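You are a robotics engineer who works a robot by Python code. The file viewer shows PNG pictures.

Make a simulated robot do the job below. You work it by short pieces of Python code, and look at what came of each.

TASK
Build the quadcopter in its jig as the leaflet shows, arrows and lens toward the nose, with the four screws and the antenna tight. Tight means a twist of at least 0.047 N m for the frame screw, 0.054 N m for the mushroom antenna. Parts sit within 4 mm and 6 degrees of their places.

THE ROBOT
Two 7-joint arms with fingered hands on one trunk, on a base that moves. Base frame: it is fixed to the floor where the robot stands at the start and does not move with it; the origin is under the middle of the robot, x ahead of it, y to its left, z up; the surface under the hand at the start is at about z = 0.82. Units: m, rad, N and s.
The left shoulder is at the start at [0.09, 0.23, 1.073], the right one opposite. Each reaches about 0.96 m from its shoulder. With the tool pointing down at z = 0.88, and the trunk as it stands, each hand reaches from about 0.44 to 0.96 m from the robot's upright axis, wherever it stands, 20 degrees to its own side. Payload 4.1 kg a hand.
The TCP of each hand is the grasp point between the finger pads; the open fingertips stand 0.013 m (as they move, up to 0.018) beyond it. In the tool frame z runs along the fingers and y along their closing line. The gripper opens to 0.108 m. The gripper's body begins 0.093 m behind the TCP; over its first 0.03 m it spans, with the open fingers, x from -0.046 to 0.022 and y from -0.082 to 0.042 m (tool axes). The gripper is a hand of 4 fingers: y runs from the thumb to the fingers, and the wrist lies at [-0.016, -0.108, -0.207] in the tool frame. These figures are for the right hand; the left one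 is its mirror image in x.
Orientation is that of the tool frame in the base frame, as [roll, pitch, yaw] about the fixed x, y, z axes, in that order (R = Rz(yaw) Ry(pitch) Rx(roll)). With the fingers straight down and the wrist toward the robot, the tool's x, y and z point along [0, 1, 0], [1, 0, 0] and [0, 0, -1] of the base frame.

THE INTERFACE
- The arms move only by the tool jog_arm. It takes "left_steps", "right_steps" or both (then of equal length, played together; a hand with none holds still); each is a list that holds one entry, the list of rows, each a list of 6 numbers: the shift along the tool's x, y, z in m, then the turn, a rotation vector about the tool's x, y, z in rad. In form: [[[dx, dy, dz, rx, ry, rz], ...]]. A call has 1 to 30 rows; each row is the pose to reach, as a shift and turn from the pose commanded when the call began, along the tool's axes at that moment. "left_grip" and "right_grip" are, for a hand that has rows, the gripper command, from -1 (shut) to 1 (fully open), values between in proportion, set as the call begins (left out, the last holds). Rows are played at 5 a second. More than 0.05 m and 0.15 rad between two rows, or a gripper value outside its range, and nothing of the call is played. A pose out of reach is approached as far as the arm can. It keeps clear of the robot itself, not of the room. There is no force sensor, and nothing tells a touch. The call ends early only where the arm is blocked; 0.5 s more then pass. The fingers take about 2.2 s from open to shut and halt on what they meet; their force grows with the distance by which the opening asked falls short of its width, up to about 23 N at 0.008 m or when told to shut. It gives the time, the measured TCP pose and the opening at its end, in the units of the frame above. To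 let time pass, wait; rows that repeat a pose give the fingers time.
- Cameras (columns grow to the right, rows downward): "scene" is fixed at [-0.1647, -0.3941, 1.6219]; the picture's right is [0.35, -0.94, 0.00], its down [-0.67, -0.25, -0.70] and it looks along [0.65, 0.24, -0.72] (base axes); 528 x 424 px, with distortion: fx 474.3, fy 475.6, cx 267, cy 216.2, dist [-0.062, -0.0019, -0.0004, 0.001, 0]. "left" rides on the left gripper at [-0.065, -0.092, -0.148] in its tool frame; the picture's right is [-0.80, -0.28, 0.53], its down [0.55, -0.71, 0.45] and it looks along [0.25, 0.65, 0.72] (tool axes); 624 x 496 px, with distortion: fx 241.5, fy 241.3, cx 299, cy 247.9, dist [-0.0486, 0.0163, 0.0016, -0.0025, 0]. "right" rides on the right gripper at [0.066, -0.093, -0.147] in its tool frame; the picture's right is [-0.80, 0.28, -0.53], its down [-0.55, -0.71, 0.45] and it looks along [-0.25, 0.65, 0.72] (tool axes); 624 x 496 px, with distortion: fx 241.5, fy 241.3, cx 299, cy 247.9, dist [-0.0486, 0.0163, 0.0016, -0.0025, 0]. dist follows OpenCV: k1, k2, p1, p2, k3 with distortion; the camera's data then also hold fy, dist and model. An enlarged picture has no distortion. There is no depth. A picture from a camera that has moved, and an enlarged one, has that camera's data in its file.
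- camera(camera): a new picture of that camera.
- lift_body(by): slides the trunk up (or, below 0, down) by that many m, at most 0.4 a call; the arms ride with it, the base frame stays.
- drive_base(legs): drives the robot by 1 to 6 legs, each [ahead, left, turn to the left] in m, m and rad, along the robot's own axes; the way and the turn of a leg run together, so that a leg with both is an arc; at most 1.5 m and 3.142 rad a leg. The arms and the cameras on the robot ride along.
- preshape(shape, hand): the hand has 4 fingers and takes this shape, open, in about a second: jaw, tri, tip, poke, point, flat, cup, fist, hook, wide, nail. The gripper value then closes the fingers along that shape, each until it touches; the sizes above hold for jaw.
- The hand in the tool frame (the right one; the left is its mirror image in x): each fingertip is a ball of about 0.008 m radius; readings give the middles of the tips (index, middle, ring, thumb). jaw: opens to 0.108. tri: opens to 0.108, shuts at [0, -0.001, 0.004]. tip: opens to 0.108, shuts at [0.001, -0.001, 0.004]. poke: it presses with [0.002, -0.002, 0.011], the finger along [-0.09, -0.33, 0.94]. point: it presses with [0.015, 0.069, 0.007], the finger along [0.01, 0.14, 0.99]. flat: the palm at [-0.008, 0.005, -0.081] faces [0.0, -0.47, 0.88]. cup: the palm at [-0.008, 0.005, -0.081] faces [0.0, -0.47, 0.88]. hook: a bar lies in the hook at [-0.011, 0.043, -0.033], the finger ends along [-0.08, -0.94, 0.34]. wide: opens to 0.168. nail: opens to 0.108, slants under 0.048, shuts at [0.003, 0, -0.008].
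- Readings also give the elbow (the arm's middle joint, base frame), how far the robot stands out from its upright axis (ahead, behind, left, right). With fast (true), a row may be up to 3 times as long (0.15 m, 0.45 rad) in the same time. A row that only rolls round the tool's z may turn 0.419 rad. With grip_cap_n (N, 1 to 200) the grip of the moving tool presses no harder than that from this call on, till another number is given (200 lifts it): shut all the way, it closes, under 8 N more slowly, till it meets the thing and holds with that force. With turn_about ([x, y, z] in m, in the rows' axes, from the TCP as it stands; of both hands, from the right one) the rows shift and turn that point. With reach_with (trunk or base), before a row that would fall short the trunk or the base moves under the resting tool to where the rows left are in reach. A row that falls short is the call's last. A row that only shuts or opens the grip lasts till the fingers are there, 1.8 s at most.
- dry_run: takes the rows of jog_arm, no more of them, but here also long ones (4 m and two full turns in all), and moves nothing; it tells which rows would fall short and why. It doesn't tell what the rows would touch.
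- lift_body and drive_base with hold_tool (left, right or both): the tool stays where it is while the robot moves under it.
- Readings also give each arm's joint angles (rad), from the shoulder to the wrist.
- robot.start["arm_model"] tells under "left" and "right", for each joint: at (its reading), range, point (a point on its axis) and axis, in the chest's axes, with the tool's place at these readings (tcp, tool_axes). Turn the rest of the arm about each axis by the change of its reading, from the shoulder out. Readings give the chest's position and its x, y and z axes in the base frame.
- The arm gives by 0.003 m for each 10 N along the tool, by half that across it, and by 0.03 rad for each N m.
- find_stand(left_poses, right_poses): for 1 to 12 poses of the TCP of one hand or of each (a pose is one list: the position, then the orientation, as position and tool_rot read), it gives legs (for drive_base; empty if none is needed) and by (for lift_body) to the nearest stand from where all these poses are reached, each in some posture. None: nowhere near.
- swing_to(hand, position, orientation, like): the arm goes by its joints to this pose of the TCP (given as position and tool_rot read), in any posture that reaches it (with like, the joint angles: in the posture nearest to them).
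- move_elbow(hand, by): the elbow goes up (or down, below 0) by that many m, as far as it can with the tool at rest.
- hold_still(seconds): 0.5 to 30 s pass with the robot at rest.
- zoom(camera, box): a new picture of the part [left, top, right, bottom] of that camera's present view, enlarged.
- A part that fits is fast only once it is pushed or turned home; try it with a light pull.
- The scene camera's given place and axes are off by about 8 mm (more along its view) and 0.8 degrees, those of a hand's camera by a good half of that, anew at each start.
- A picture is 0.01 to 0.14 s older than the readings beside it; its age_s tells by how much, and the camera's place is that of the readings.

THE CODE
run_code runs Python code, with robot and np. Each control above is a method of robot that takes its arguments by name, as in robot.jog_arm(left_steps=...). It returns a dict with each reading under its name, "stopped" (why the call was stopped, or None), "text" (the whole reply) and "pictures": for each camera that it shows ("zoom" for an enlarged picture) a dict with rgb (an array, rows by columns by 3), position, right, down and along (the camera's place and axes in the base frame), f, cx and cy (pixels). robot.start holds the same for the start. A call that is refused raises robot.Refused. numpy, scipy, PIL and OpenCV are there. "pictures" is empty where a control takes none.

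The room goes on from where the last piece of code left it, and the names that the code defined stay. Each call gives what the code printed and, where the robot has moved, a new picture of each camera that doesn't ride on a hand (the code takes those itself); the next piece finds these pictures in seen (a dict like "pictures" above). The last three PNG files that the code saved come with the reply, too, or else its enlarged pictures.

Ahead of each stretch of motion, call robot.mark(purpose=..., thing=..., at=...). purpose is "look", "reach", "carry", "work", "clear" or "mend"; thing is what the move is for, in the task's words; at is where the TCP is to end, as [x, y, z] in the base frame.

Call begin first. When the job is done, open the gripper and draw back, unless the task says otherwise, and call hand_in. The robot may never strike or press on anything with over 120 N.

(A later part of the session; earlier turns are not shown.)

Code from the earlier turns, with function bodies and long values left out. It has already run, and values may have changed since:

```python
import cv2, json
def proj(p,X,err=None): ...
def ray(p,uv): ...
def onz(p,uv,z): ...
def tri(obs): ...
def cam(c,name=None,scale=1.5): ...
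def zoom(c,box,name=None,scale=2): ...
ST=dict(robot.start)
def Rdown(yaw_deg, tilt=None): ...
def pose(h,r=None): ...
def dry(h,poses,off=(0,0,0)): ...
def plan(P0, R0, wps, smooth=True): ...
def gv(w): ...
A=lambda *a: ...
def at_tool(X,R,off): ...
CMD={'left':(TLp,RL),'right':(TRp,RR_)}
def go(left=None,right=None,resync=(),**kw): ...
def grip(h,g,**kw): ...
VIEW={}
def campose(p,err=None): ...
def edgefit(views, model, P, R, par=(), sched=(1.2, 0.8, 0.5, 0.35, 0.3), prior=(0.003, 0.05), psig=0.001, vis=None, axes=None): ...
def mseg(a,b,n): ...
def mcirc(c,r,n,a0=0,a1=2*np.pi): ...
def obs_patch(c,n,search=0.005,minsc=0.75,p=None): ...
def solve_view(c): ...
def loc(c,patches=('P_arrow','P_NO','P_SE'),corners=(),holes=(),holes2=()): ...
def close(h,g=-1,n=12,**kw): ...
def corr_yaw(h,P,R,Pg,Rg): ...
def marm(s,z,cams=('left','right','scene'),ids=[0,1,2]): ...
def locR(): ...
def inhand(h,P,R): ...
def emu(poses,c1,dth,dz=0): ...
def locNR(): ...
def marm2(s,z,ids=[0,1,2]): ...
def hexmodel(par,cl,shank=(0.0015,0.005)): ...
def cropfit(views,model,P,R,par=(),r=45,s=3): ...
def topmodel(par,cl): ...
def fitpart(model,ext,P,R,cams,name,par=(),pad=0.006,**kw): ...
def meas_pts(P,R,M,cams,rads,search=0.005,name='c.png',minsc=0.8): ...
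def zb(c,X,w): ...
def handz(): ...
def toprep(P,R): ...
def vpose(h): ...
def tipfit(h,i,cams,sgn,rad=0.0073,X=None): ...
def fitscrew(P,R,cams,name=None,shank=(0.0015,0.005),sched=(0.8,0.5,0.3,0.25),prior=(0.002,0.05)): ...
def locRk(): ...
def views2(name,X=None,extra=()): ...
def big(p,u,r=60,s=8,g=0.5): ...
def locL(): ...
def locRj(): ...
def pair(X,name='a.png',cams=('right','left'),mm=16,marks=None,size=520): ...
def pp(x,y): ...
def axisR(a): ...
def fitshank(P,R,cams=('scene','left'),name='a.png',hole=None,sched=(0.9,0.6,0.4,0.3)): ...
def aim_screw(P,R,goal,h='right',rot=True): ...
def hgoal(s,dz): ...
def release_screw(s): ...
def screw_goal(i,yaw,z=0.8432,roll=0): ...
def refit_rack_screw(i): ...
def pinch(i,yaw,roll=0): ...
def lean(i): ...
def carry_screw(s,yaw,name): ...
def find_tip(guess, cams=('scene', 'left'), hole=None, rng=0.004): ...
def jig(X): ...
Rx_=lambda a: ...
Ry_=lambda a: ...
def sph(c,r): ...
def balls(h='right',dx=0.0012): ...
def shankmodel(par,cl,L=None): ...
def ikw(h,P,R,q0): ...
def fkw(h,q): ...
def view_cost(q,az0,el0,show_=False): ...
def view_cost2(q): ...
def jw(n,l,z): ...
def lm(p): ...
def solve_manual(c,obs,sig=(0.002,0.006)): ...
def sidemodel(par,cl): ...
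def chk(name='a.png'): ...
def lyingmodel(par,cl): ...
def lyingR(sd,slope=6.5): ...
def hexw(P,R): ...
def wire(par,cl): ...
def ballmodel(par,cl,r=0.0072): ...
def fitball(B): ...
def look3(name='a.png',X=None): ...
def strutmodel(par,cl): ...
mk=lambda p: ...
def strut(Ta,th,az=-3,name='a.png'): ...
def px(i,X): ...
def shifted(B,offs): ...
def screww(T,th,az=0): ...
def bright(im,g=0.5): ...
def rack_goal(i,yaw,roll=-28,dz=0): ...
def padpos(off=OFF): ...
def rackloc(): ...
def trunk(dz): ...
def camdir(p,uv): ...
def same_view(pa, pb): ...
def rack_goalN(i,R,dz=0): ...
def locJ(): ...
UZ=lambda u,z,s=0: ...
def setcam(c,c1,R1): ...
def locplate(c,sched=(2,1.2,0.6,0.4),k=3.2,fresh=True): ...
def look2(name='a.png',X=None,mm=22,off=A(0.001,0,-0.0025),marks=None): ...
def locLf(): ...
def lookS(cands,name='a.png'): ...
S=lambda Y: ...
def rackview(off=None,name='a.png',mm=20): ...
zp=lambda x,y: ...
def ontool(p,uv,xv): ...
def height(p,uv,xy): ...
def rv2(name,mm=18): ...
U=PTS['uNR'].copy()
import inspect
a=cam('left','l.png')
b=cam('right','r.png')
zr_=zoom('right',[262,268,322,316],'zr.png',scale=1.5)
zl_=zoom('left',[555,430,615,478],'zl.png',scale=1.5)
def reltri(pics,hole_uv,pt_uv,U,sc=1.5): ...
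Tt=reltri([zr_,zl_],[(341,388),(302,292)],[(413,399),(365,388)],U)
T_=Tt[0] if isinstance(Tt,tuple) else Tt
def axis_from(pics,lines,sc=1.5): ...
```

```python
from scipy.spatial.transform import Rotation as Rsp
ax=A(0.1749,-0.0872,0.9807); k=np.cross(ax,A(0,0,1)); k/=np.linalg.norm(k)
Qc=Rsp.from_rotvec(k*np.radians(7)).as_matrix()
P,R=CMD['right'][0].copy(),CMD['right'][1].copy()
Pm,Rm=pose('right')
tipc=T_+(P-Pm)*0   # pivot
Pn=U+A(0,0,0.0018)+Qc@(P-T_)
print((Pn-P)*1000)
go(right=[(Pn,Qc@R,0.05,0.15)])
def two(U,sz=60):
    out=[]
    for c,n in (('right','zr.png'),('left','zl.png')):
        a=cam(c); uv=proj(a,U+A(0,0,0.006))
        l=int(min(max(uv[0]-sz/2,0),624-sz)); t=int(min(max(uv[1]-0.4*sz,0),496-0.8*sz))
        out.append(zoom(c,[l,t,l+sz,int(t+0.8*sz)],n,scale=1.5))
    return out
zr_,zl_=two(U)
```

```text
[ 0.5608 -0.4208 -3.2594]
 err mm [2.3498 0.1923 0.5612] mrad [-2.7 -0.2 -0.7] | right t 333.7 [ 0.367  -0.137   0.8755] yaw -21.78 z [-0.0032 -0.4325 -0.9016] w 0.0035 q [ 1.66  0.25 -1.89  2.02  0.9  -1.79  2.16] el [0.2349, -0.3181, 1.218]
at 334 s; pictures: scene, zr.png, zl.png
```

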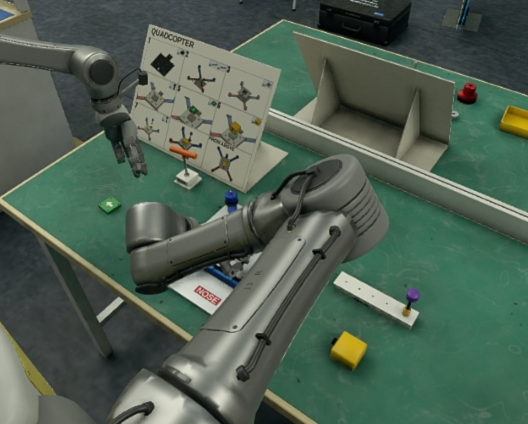

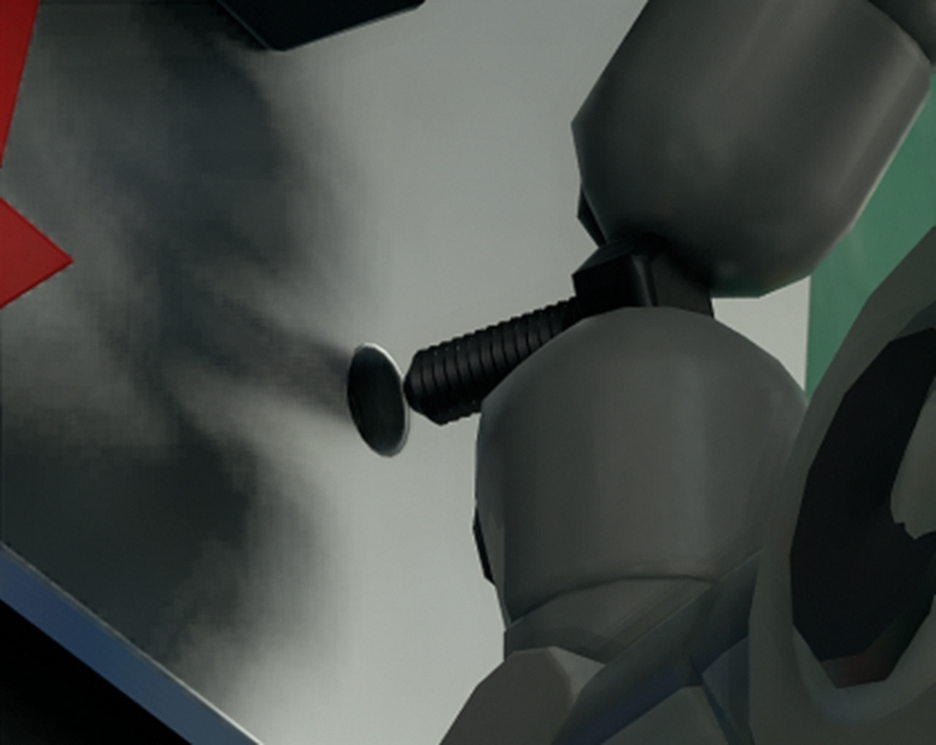

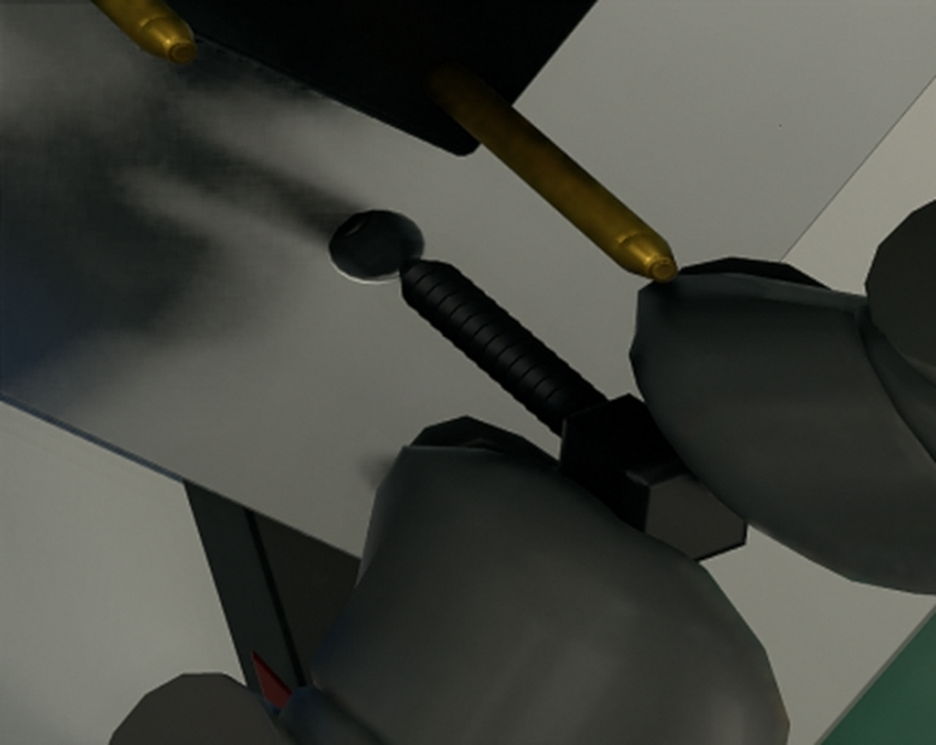

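```python
Tt=reltri([zr_,zl_],[(378,400),(377,246)],[(413,386),(412,274)],U)
print((Tt[0]-U)*1000,Tt[1])
print(axis_from([zr_,zl_],[((428,387),(590,332)),((426,286),(694,508))]))
```

```text
[ 0.2672 -0.0482  2.0927] [2.148040956871119e-05, 2.148040956854343e-05]
cond 0.8258187557324782
[ 0.0785 -0.0404  0.9961]
at 334 s; pictures: none, as the robot has not moved
```

```python
P,R=CMD['right'][0].copy(),CMD['right'][1].copy()
go(right=[(P+A(-0.0002,0,-0.0048),R,0.0016)])
zr_,zl_=two(U)
```

```text
err mm [0.9498 1.5923 1.2612] mrad [-2.7 -0.2 -0.7] | right t 335.0 [ 0.3654 -0.1356  0.8714] yaw -21.78 z [-0.0032 -0.4325 -0.9016] w 0.0035 q [ 1.71  0.23 -1.94  2.03  0.94 -1.74  2.21] el [0.2333, -0.3043, 1.2356]
at 335 s; pictures: scene, zr.png, zl.png
```

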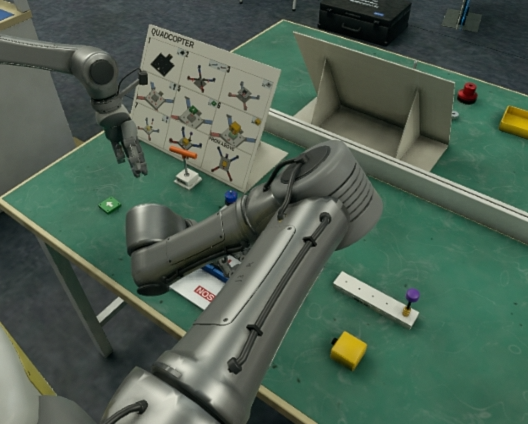

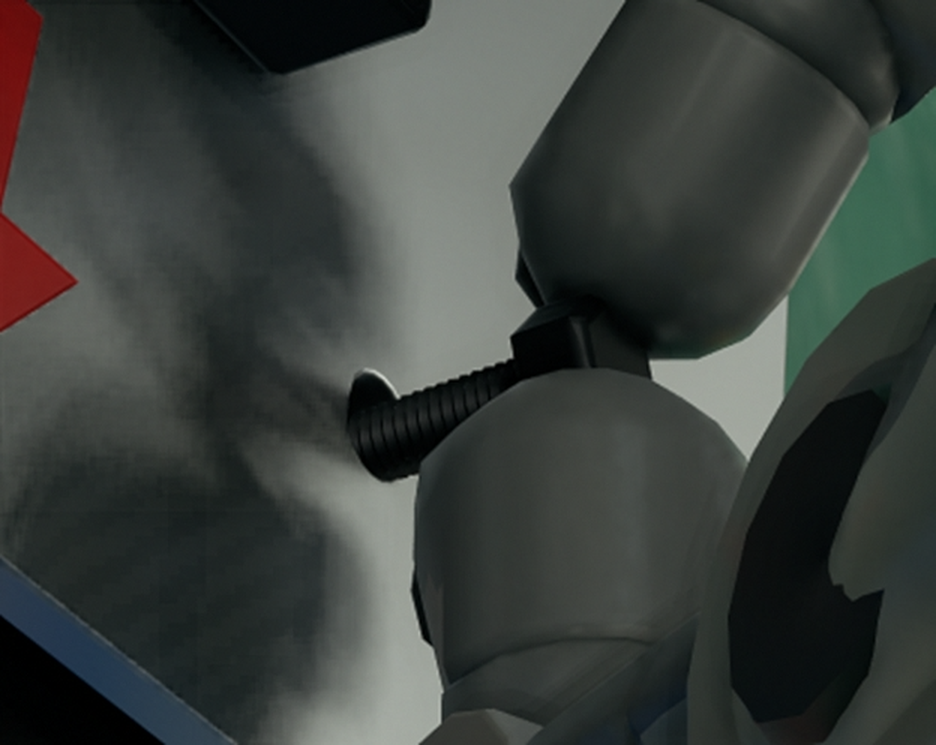

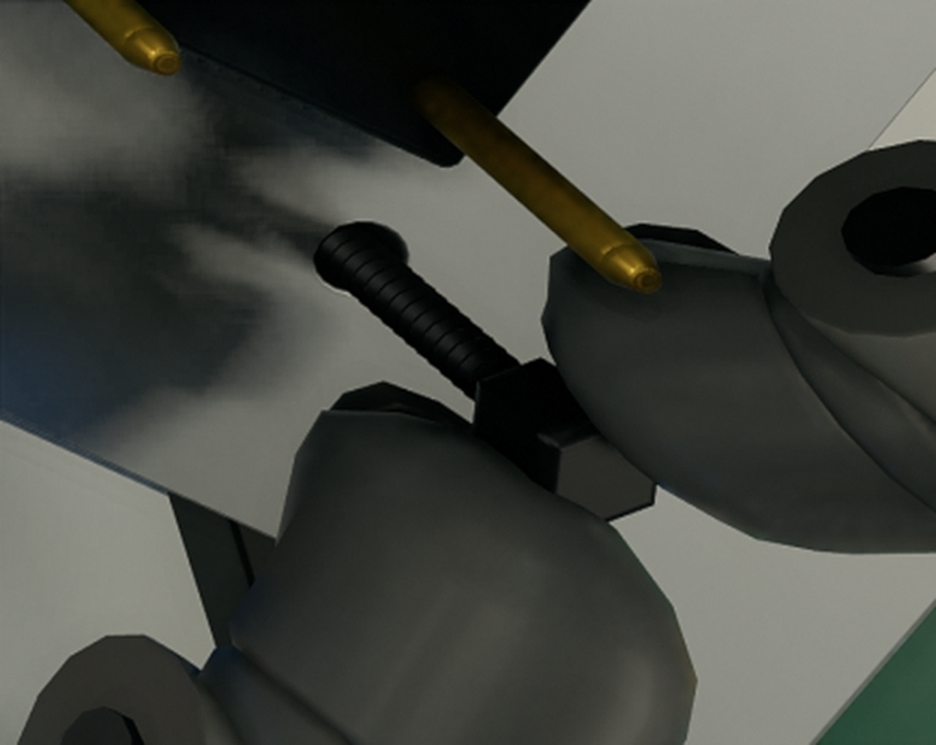

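```python
P,R=CMD['right'][0].copy(),CMD['right'][1].copy()
go(right=[(P+A(0.0003,-0.0001,-0.0026),R,0.0014)])
zr_,zl_=two(U)
```

```text
err mm [0.8498 1.4923 0.3612] mrad [-2.7 -0.2 -0.7] | right t 336.0 [ 0.3656 -0.1358  0.8679] yaw -21.78 z [-0.0032 -0.4325 -0.9016] w 0.0035 q [ 1.7   0.23 -1.95  2.02  0.93 -1.74  2.21] el [0.2356, -0.3058, 1.2315]
at 336 s; pictures: scene, zr.png, zl.png
```

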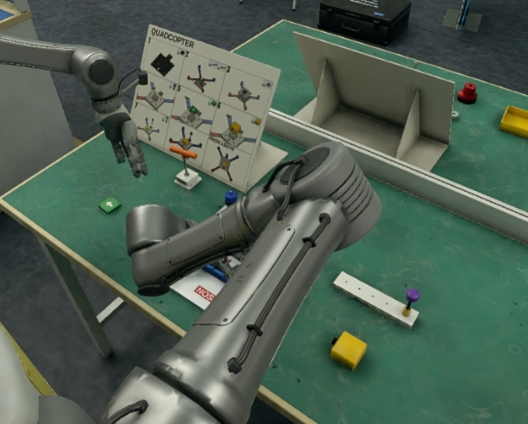

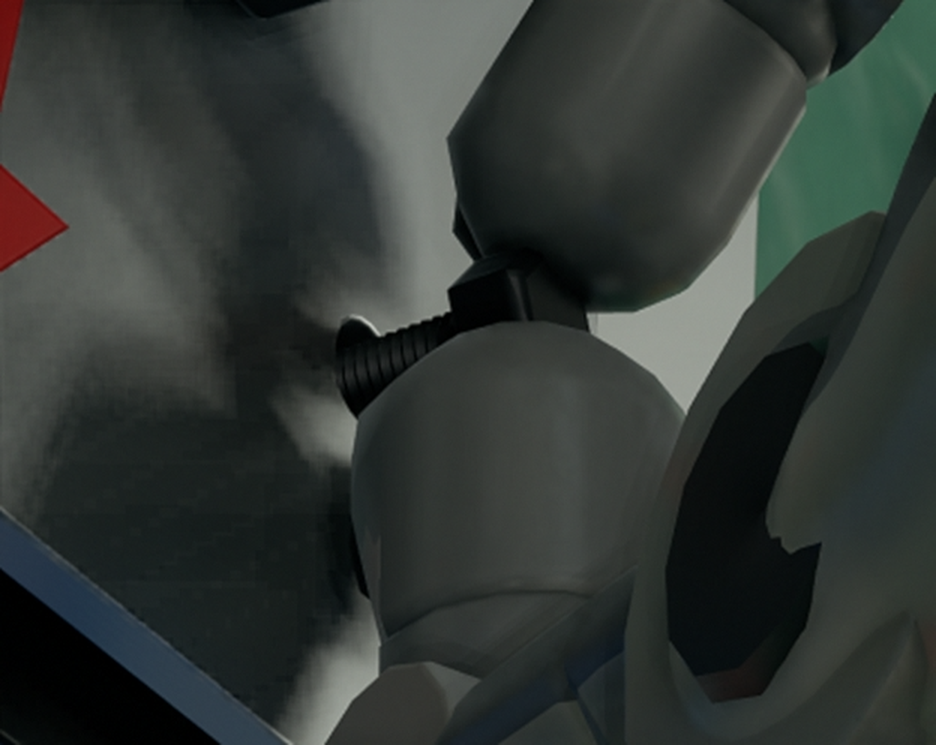

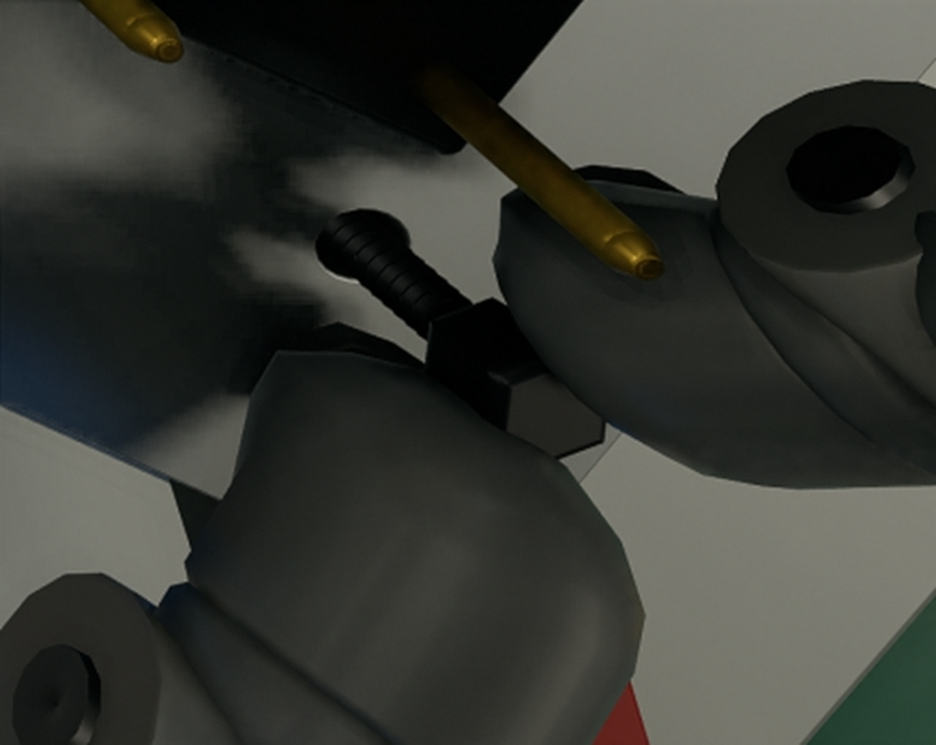

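```python
P,R=CMD['right'][0].copy(),CMD['right'][1].copy()
robot.mark(purpose='clear',thing='fourth screw',at=[float(P[0]),float(P[1]),float(P[2]+0.04)])
grip('right',gv(0.016),grip_cap_n=200)
zr_,zl_=two(U)
```

```text
right t 337.3 [ 0.3656 -0.1359  0.8679] yaw -21.78 z [-0.0032 -0.4325 -0.9016] w 0.015 q [ 1.7   0.23 -1.95  2.02  0.93 -1.74  2.21] el [0.2356, -0.3058, 1.2315]
[[0.0028, 0.0161, -0.0073], [-0.0086, -0.0037, -0.0524], [-0.0269, -0.0082, -0.061], [0.0009, -0.0162, -0.0086]]
at 337 s; pictures: scene, zr.png, zl.png
```

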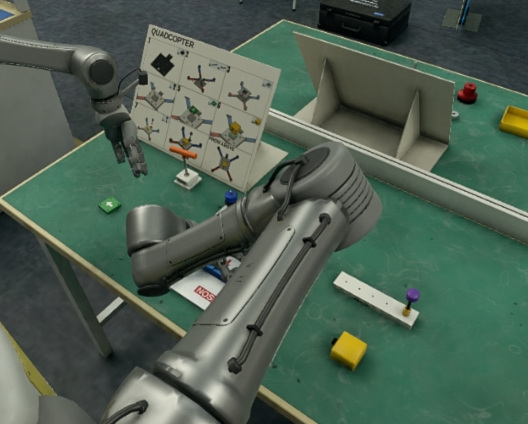

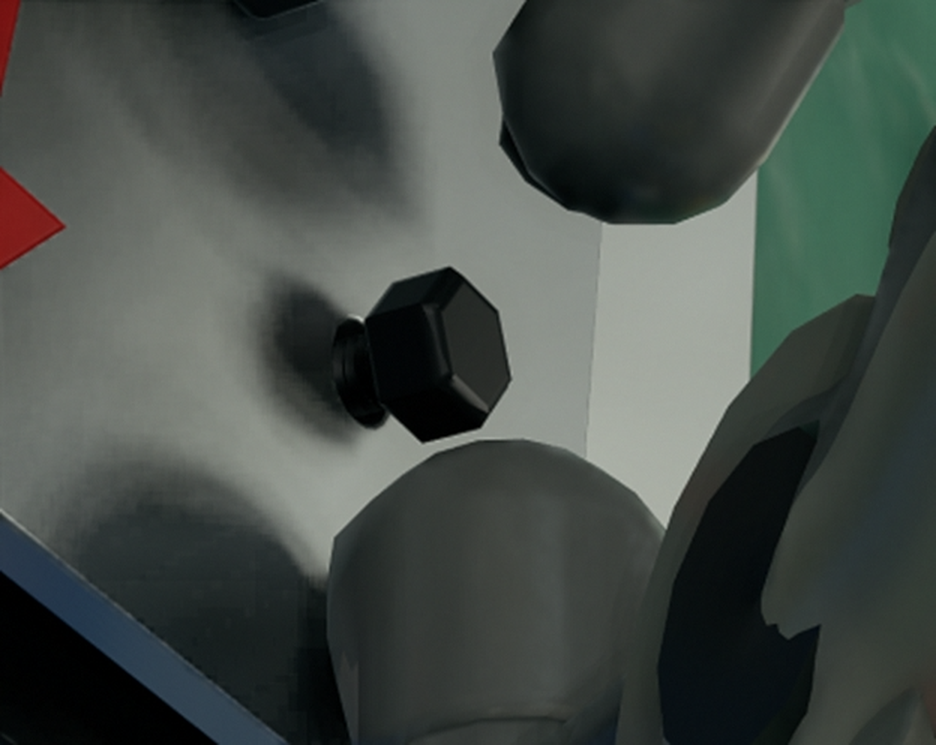

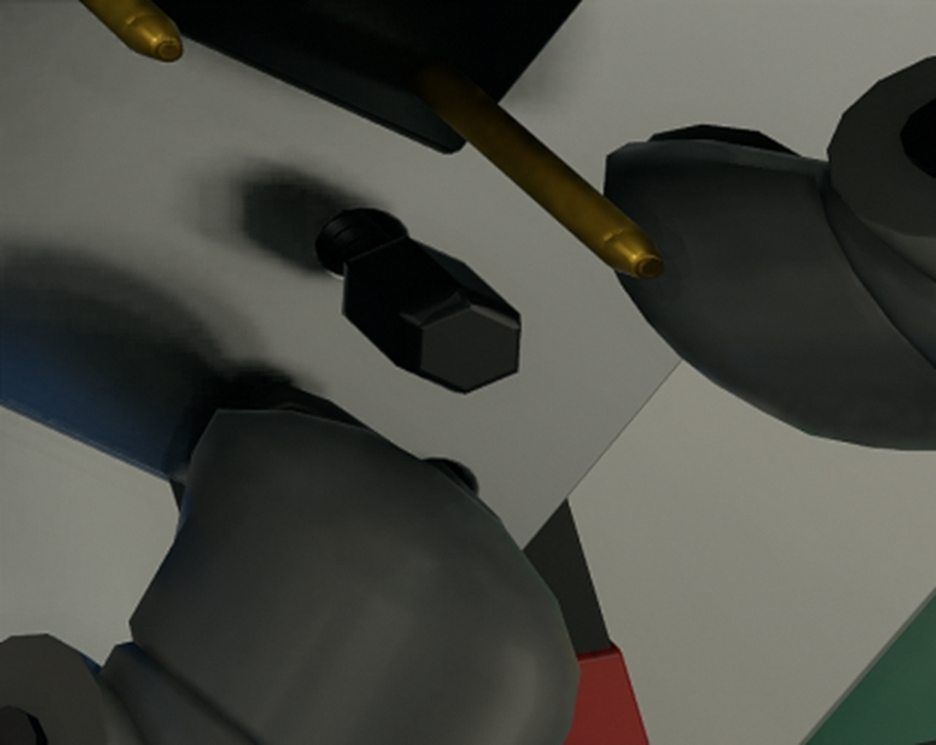

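```python
Tt=reltri([zr_,zl_],[(361,372),(362,243)],[(473,348),(470,347)],U)
print((Tt[0]-U)*1000,Tt[1])
Tt=reltri([zr_,zl_],[(361,372),(362,243)],[(366,320),(408,238)],U)
print((Tt[0]-U)*1000,Tt[1])
zd=zoom('left',[325,130,450,230],'zd.png',scale=1.5)
zs=zoom('scene',[140,128,228,198],'zs.png',scale=1.8)
zf=zoom('scene',[135,70,223,140],'zf.png',scale=1.8)
for h in ('left','right'):
    m=robot.start['arm_model'][h]
    print(h,[ (j['range']) for j in (m['joints'] if isinstance(m,dict) and 'joints' in m else m)] if True else '')
```

```text
[-0.2339 -0.1433  6.5149] [3.7340479333038144e-05, 3.7340479333072113e-05]
[ 2.4865 -0.2382  1.0393] [0.000628450346940749, 0.0006284503469406768]
Traceback (most recent call last):
  File "code212", line 11, in <module>
    print(h,[ (j['range']) for j in (m['joints'] if isinstance(m,dict) and 'joints' in m else m)] if True else '')
               ~^^^^^^^^^
TypeError: string indices must be integers, not 'str'
at 337 s; pictures: zd.png, zs.png, zf.png
```

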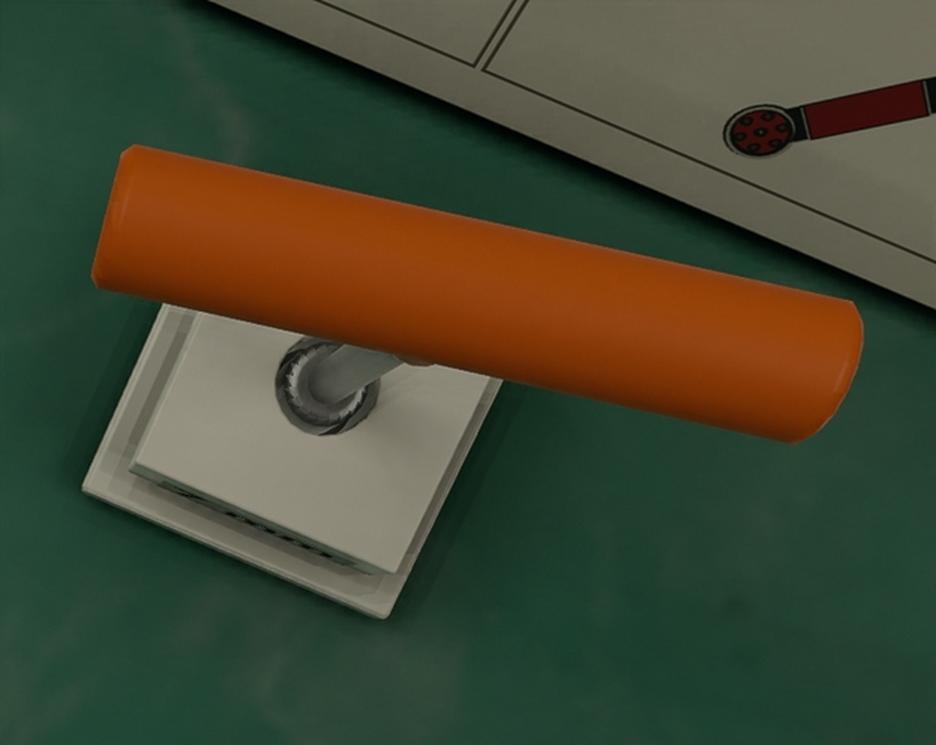

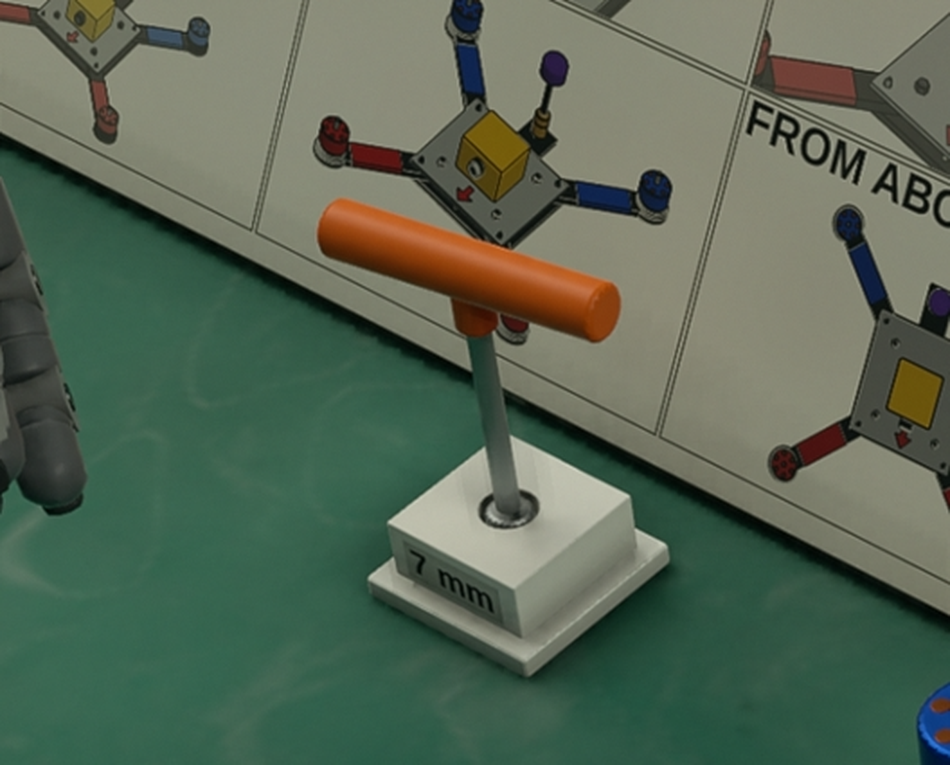

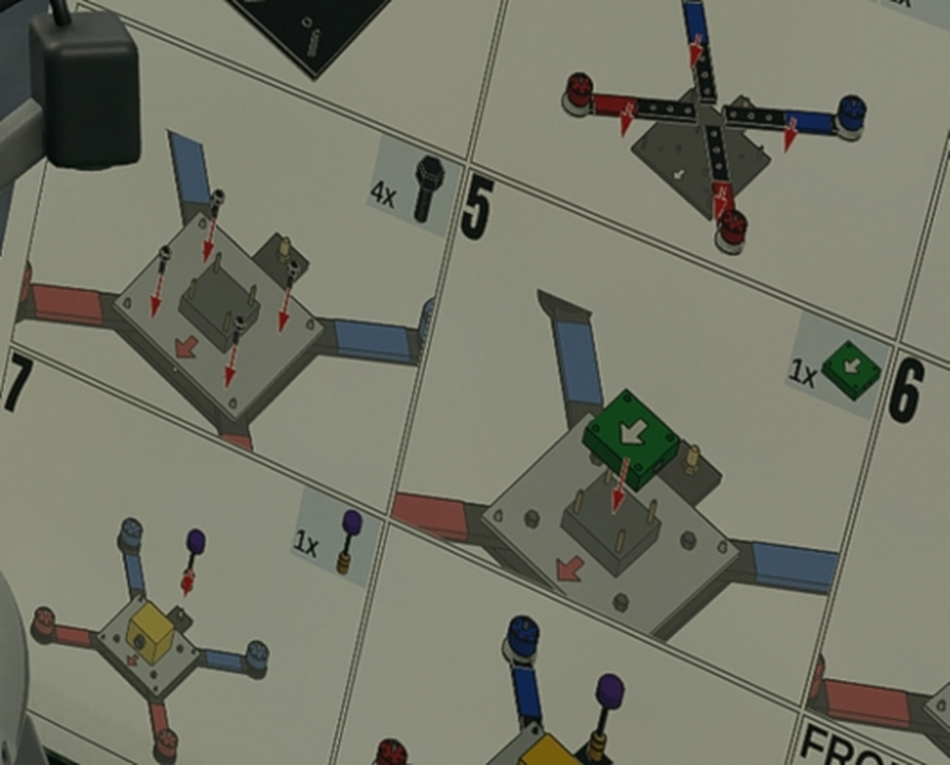

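```python
from scipy.optimize import least_squares
def rd(p,uv):
    r=ray(p,np.array(uv,float))
    return r
print(rd(zd,(100,100)))
m=robot.start['arm_model']['left']
print(type(m), m.keys() if hasattr(m,'keys') else len(m))
print({k:(v if not isinstance(v,(list,dict)) else v) for k,v in m.items()})
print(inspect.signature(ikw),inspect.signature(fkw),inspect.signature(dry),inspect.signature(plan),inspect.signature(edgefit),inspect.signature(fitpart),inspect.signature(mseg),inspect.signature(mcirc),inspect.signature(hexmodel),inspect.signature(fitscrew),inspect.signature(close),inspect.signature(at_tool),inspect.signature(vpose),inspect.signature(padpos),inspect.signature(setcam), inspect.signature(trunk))
print(ST.keys() if hasattr(ST,'keys') else ST)
```

```text
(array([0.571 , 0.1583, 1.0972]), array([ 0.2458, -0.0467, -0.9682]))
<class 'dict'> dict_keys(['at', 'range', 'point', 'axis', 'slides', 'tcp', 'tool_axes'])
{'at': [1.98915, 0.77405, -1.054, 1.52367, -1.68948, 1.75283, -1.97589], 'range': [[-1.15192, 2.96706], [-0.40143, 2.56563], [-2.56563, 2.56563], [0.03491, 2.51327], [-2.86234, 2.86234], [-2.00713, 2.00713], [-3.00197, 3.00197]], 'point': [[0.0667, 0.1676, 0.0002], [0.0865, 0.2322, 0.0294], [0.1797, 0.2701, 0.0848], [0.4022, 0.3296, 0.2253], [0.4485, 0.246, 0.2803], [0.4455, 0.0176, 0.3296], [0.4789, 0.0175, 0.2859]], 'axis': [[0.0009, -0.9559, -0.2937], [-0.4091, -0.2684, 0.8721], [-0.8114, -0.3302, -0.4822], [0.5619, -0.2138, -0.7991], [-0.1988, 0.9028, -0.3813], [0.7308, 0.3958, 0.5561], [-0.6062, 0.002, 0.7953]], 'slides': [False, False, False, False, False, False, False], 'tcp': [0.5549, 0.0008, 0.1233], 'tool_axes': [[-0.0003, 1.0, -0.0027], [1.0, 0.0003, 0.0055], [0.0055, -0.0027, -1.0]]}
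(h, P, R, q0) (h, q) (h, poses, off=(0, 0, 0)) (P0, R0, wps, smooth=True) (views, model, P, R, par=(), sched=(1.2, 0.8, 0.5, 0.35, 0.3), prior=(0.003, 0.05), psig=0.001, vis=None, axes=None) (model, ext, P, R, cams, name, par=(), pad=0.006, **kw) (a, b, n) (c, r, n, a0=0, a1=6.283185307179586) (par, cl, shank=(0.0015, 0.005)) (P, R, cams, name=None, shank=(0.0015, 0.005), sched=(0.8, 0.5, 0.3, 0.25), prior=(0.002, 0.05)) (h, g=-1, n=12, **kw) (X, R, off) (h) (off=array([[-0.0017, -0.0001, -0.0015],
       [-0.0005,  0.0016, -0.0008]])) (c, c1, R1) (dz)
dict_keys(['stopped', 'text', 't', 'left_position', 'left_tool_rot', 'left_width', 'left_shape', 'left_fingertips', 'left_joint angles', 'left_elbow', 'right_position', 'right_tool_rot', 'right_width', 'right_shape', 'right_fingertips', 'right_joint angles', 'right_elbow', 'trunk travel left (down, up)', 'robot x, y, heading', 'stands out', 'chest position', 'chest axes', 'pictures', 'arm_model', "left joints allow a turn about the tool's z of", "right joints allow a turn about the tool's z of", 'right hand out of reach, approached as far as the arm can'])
at 337 s; pictures: none, as the robot has not moved
```

```python
# tie both cameras to known points first
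def dist_lines(o,d,a,u):
    n=np.cross(d,u); n/=np.linalg.norm(n); return (o-a)@n
Lp=[(135,146),(853,301)],[(97,288),(795,442)]
Sp=[(341,199),(612,281)],[(327,258),(597,342)]
def res(x):
    H=x[:3]; yw,pt,r,L=x[3:]
    u=A(np.cos(yw)*np.cos(pt),np.sin(yw)*np.cos(pt),np.sin(pt))
    out=[]
    for p,S_,sc in ((zd,Lp,1.5),(zs,Sp,1.8)):
        for e in S_:
            for uv,sg in zip(e,(1,-1)):
                o,d=ray(p,np.array(uv)/sc)
                out.append(abs(dist_lines(o,d,H,u))-r)
                # along position
                M=np.array([u,-d]).T; s,t=np.linalg.lstsq(M,o-H,rcond=None)[0]
                out.append(0.5*(s-sg*L))
    return np.array(out)*1000
r_=least_squares(res,[0.607,0.12,0.916,np.radians(74),0,0.0075,0.035])
print(r_.x[:3],np.degrees(r_.x[3:5]),r_.x[5:],r_.fun.round(2))
Hh=tri([(zd,np.array((327,385))/1.5),(zs,np.array((510,509))/1.8)]); print(Hh)
for a,b in (((130,470),(388,524)),((397,572),(512,588)),((386,616),(526,674)),((82,488),(368,588))):
    print(tri([(zd,np.array(a)/1.5),(zs,np.array(b)/1.8)]))
z=Hh[0][2]
for uv in ((275,380),(380,392),(318,434)): print(onz(zd,np.array(uv)/1.5,z)-Hh[0])
print(ST["left joints allow a turn about the tool's z of"], ST['left_joint angles'])
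```

```text
[0.6077 0.1167 0.912 ] [84.2198 -0.7846] [0.0068 0.0356] [ 0.15 -0.24  0.05 -0.08 -0.05 -0.12 -0.08 -0.08 -0.13  0.36 -0.04  0.24 -0.01 -0.    0.12 -0.09]
(array([0.6076, 0.1167, 0.8417]), [0.00011609770035068762, 0.00011609770035067865])
(array([0.5932, 0.1414, 0.8414]), [0.0006375348926904141, 0.0006375348926907193])
(array([0.583 , 0.1031, 0.8422]), [0.00039644455149446265, 0.0003964445514943476])
(array([0.5772, 0.0993, 0.8219]), [0.0005648476768754314, 0.0005648476768753171])
(array([0.5907, 0.1477, 0.822 ]), [0.00018623407861614354, 0.0001862340786160733])
[-0.0002  0.0073  0.    ]
[-0.0002 -0.0073  0.    ]
[-0.0068  0.0002  0.    ]
[0.873, -1.745] [1.475, 1.454, -1.852, 1.543, -1.105, 1.065, -1.868]
at 337 s; pictures: none, as the robot has not moved
```

```python
DH=r_.x[:3].copy(); DYAW=np.degrees(r_.x[3]); HOLD=Hh[0].copy()
print(ST['left_fingertips'],ST['left_width'],ST['left_shape'])
zf=zoom('left',[200,190,420,400],'zf.png',scale=1.4)
Pl,Rl=pose('left')
im=cv2.imread('zf.png') if 'cv2' in globals() else None
import cv2
im=cv2.imread('zf.png')
raw=dict(zf)
def projraw(p,X):
    d=np.array(X)-np.array(p['position']); z=d@np.array(p['along'])
    return np.array([p['cx']+p['f']*(d@np.array(p['right']))/z,p['cy']+p['f']*(d@np.array(p['down']))/z])
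for t in ST['left_fingertips']:
    t=np.array(t)
    for dz,col in ((0,(0,0,255)),(-0.01,(0,255,0)),(-0.02,(255,0,0))):
        uv=projraw(zf,Pl+Rl@(t+A(0,0,dz)))*1.4
        cv2.circle(im,(int(uv[0]),int(uv[1])),4,col,-1)
cv2.imwrite('zf.png',im)
```

```text
[[-0.0086, 0.0302, 0.0043], [0.0092, 0.0302, 0.0046], [0.0269, -0.0064, -0.0605], [0.003, -0.0304, 0.0032]] 0.0438 tri
at 337 s; pictures: zf.png
```

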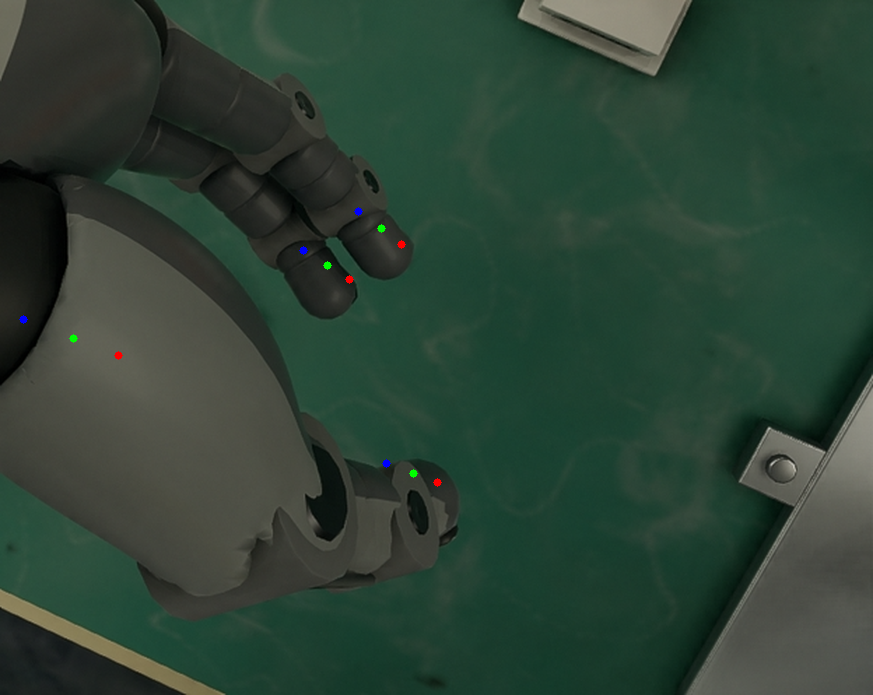

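```python
P,R=CMD['right'][0].copy(),CMD['right'][1].copy()
Ro=Rdown(50)@Rx_(-20); Po=A(0.462,-0.338,0.902)
print(Ro[:,2])
Rg=Rdown(DYAW-90)
Pl,Rl=pose('left')
PG=A(DH[0],DH[1],0.9125)
def slerp(Ra,Rb,t): return Ra@Rsp.from_rotvec(Rsp.from_matrix(Ra.T@Rb).as_rotvec()*t).as_matrix()
wr=[(P+A(0,0,0.02),R,0.02),(P+A(0.002,-0.012,0.055),R,0.03),(A(0.40,-0.24,0.945),slerp(R,Ro,0.5),0.04),(A(0.452,-0.325,0.925),slerp(R,Ro,0.92),0.04),(Po,Ro,0.03)]
wl=[(A(0.53,0.16,0.965),slerp(Rl,Rg,0.55),0.04),(PG+A(-0.012,0.004,0.052),Rg,0.04),(PG+A(0,0,0.03),Rg,0.02)]
go(left=wl,right=wr,lg=gv(0.034),resync=['left'],test=True)
```

```text
[ 0.2198  0.262  -0.9397]
17 rows: ['every row is in reach']
at 337 s; pictures: scene
```

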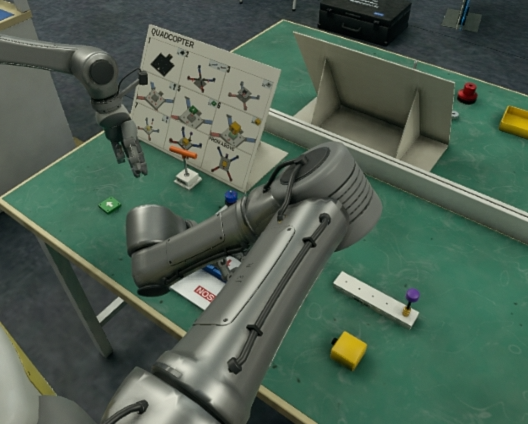

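```python
robot.mark(purpose='reach',thing='7 mm nut driver',at=[float(v) for v in PG])
go(left=wl,right=wr,lg=gv(0.034),resync=['left'])
a=cam('left','l.png'); b=cam('right','r.png')
print(ST['left_fingertips'])
```

```text
err mm [ 0.5229 -1.1242  1.8   ] mrad [2.  0.4 4.1] | left t 341.1 [0.6082 0.1156 0.9443] yaw -5.55 z [-0.0004  0.002  -1.    ] w 0.0342 q [ 1.64  1.3  -1.84  1.65 -1.94  0.82 -1.96] el [0.3318, 0.3901, 1.3072]
 err mm [ 0.1 -0.8  0.1] mrad [ 0.9  1.8 -2.5] | right t 341.1 [ 0.4621 -0.3388  0.9021] yaw 49.82 z [ 0.2188  0.2623 -0.9399] w 0.0151 q [ 1.37  1.   -1.85  1.5   0.09  0.4   1.3 ] el [0.0615, -0.569, 1.1999]
[[-0.0087, 0.0249, 0.0039], [0.0093, 0.0244, 0.0038], [0.0269, -0.0064, -0.0605], [0.0017, -0.0248, 0.0027]]
at 341 s; pictures: scene, l.png, r.png
```

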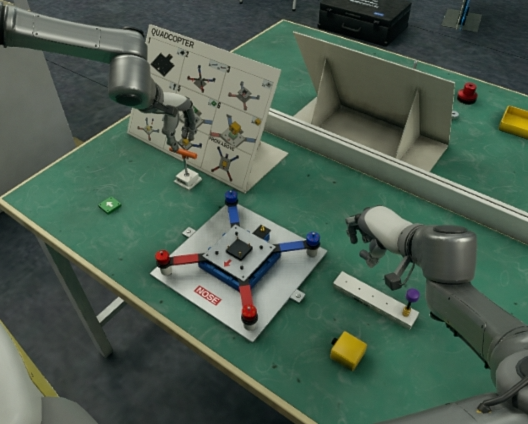

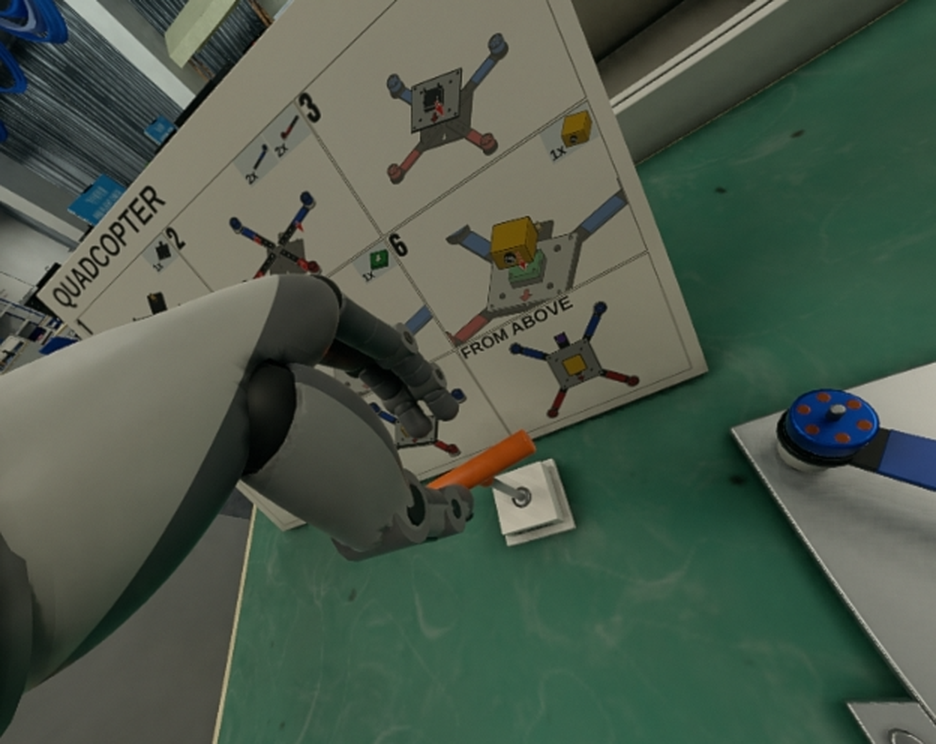

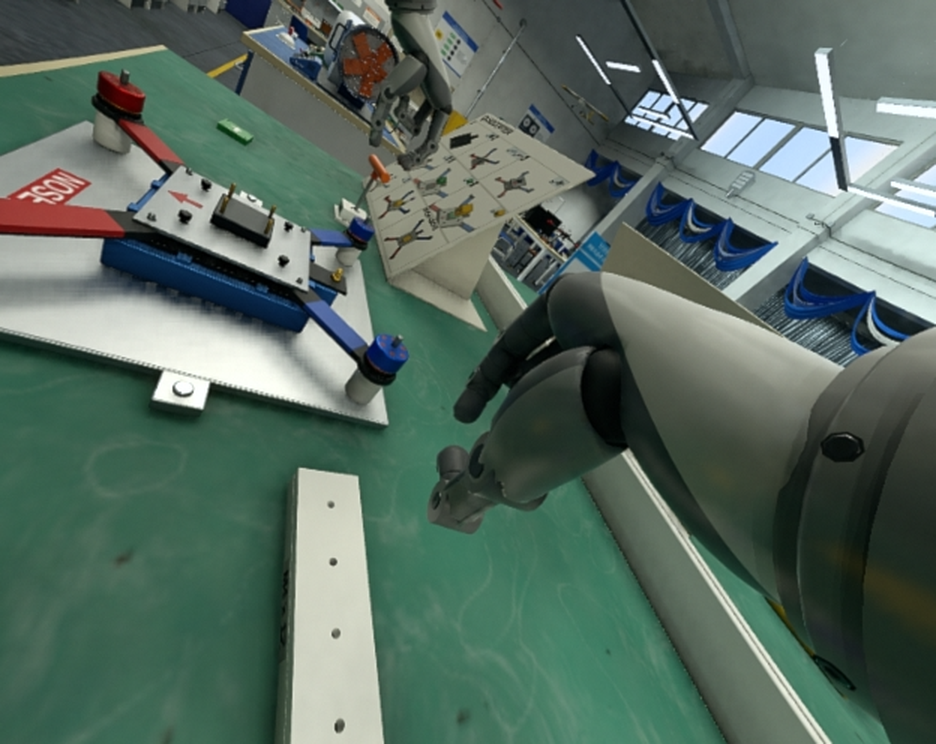

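```python
locplate('right')
zr_=zoom('right',[215,60,319,143],'zr.png',scale=1.5)
zs_=zoom('scene',[143,110,231,181],'zs.png',scale=1.8)
zl_=zoom('left',[255,250,385,353],'zl.png',scale=1.5)
Pl,Rl=pose('left')
def draw(name,p,Xs,sc,col=(0,0,255),r=3):
    im=cv2.imread(name)
    for X in Xs:
        uv=proj(p,X)*sc; cv2.circle(im,(int(round(uv[0])),int(round(uv[1]))),r,col,-1)
    cv2.imwrite(name,im)
ud_=A(np.cos(np.radians(DYAW)),np.sin(np.radians(DYAW)),0)
tips=[Pl+Rl@np.array(t) for t in np.array(ST['left_fingertips'])[[0,1,3]]]
for n,p,sc in (('zr.png',zr_,1.5),('zs.png',zs_,1.8),('zl.png',zl_,1.5)):
    draw(n,p,tips,sc); draw(n,p,[DH,DH+0.0365*ud_,DH-0.0365*ud_,HOLD],sc,(0,255,0))
```

```text
right fit: [('right', 303, 0.11)] P [ 0.40 [ 1.9 -0.9  0.7  1.6 -2.3 -2.1]
at 341 s; pictures: zr.png, zs.png, zl.png
```

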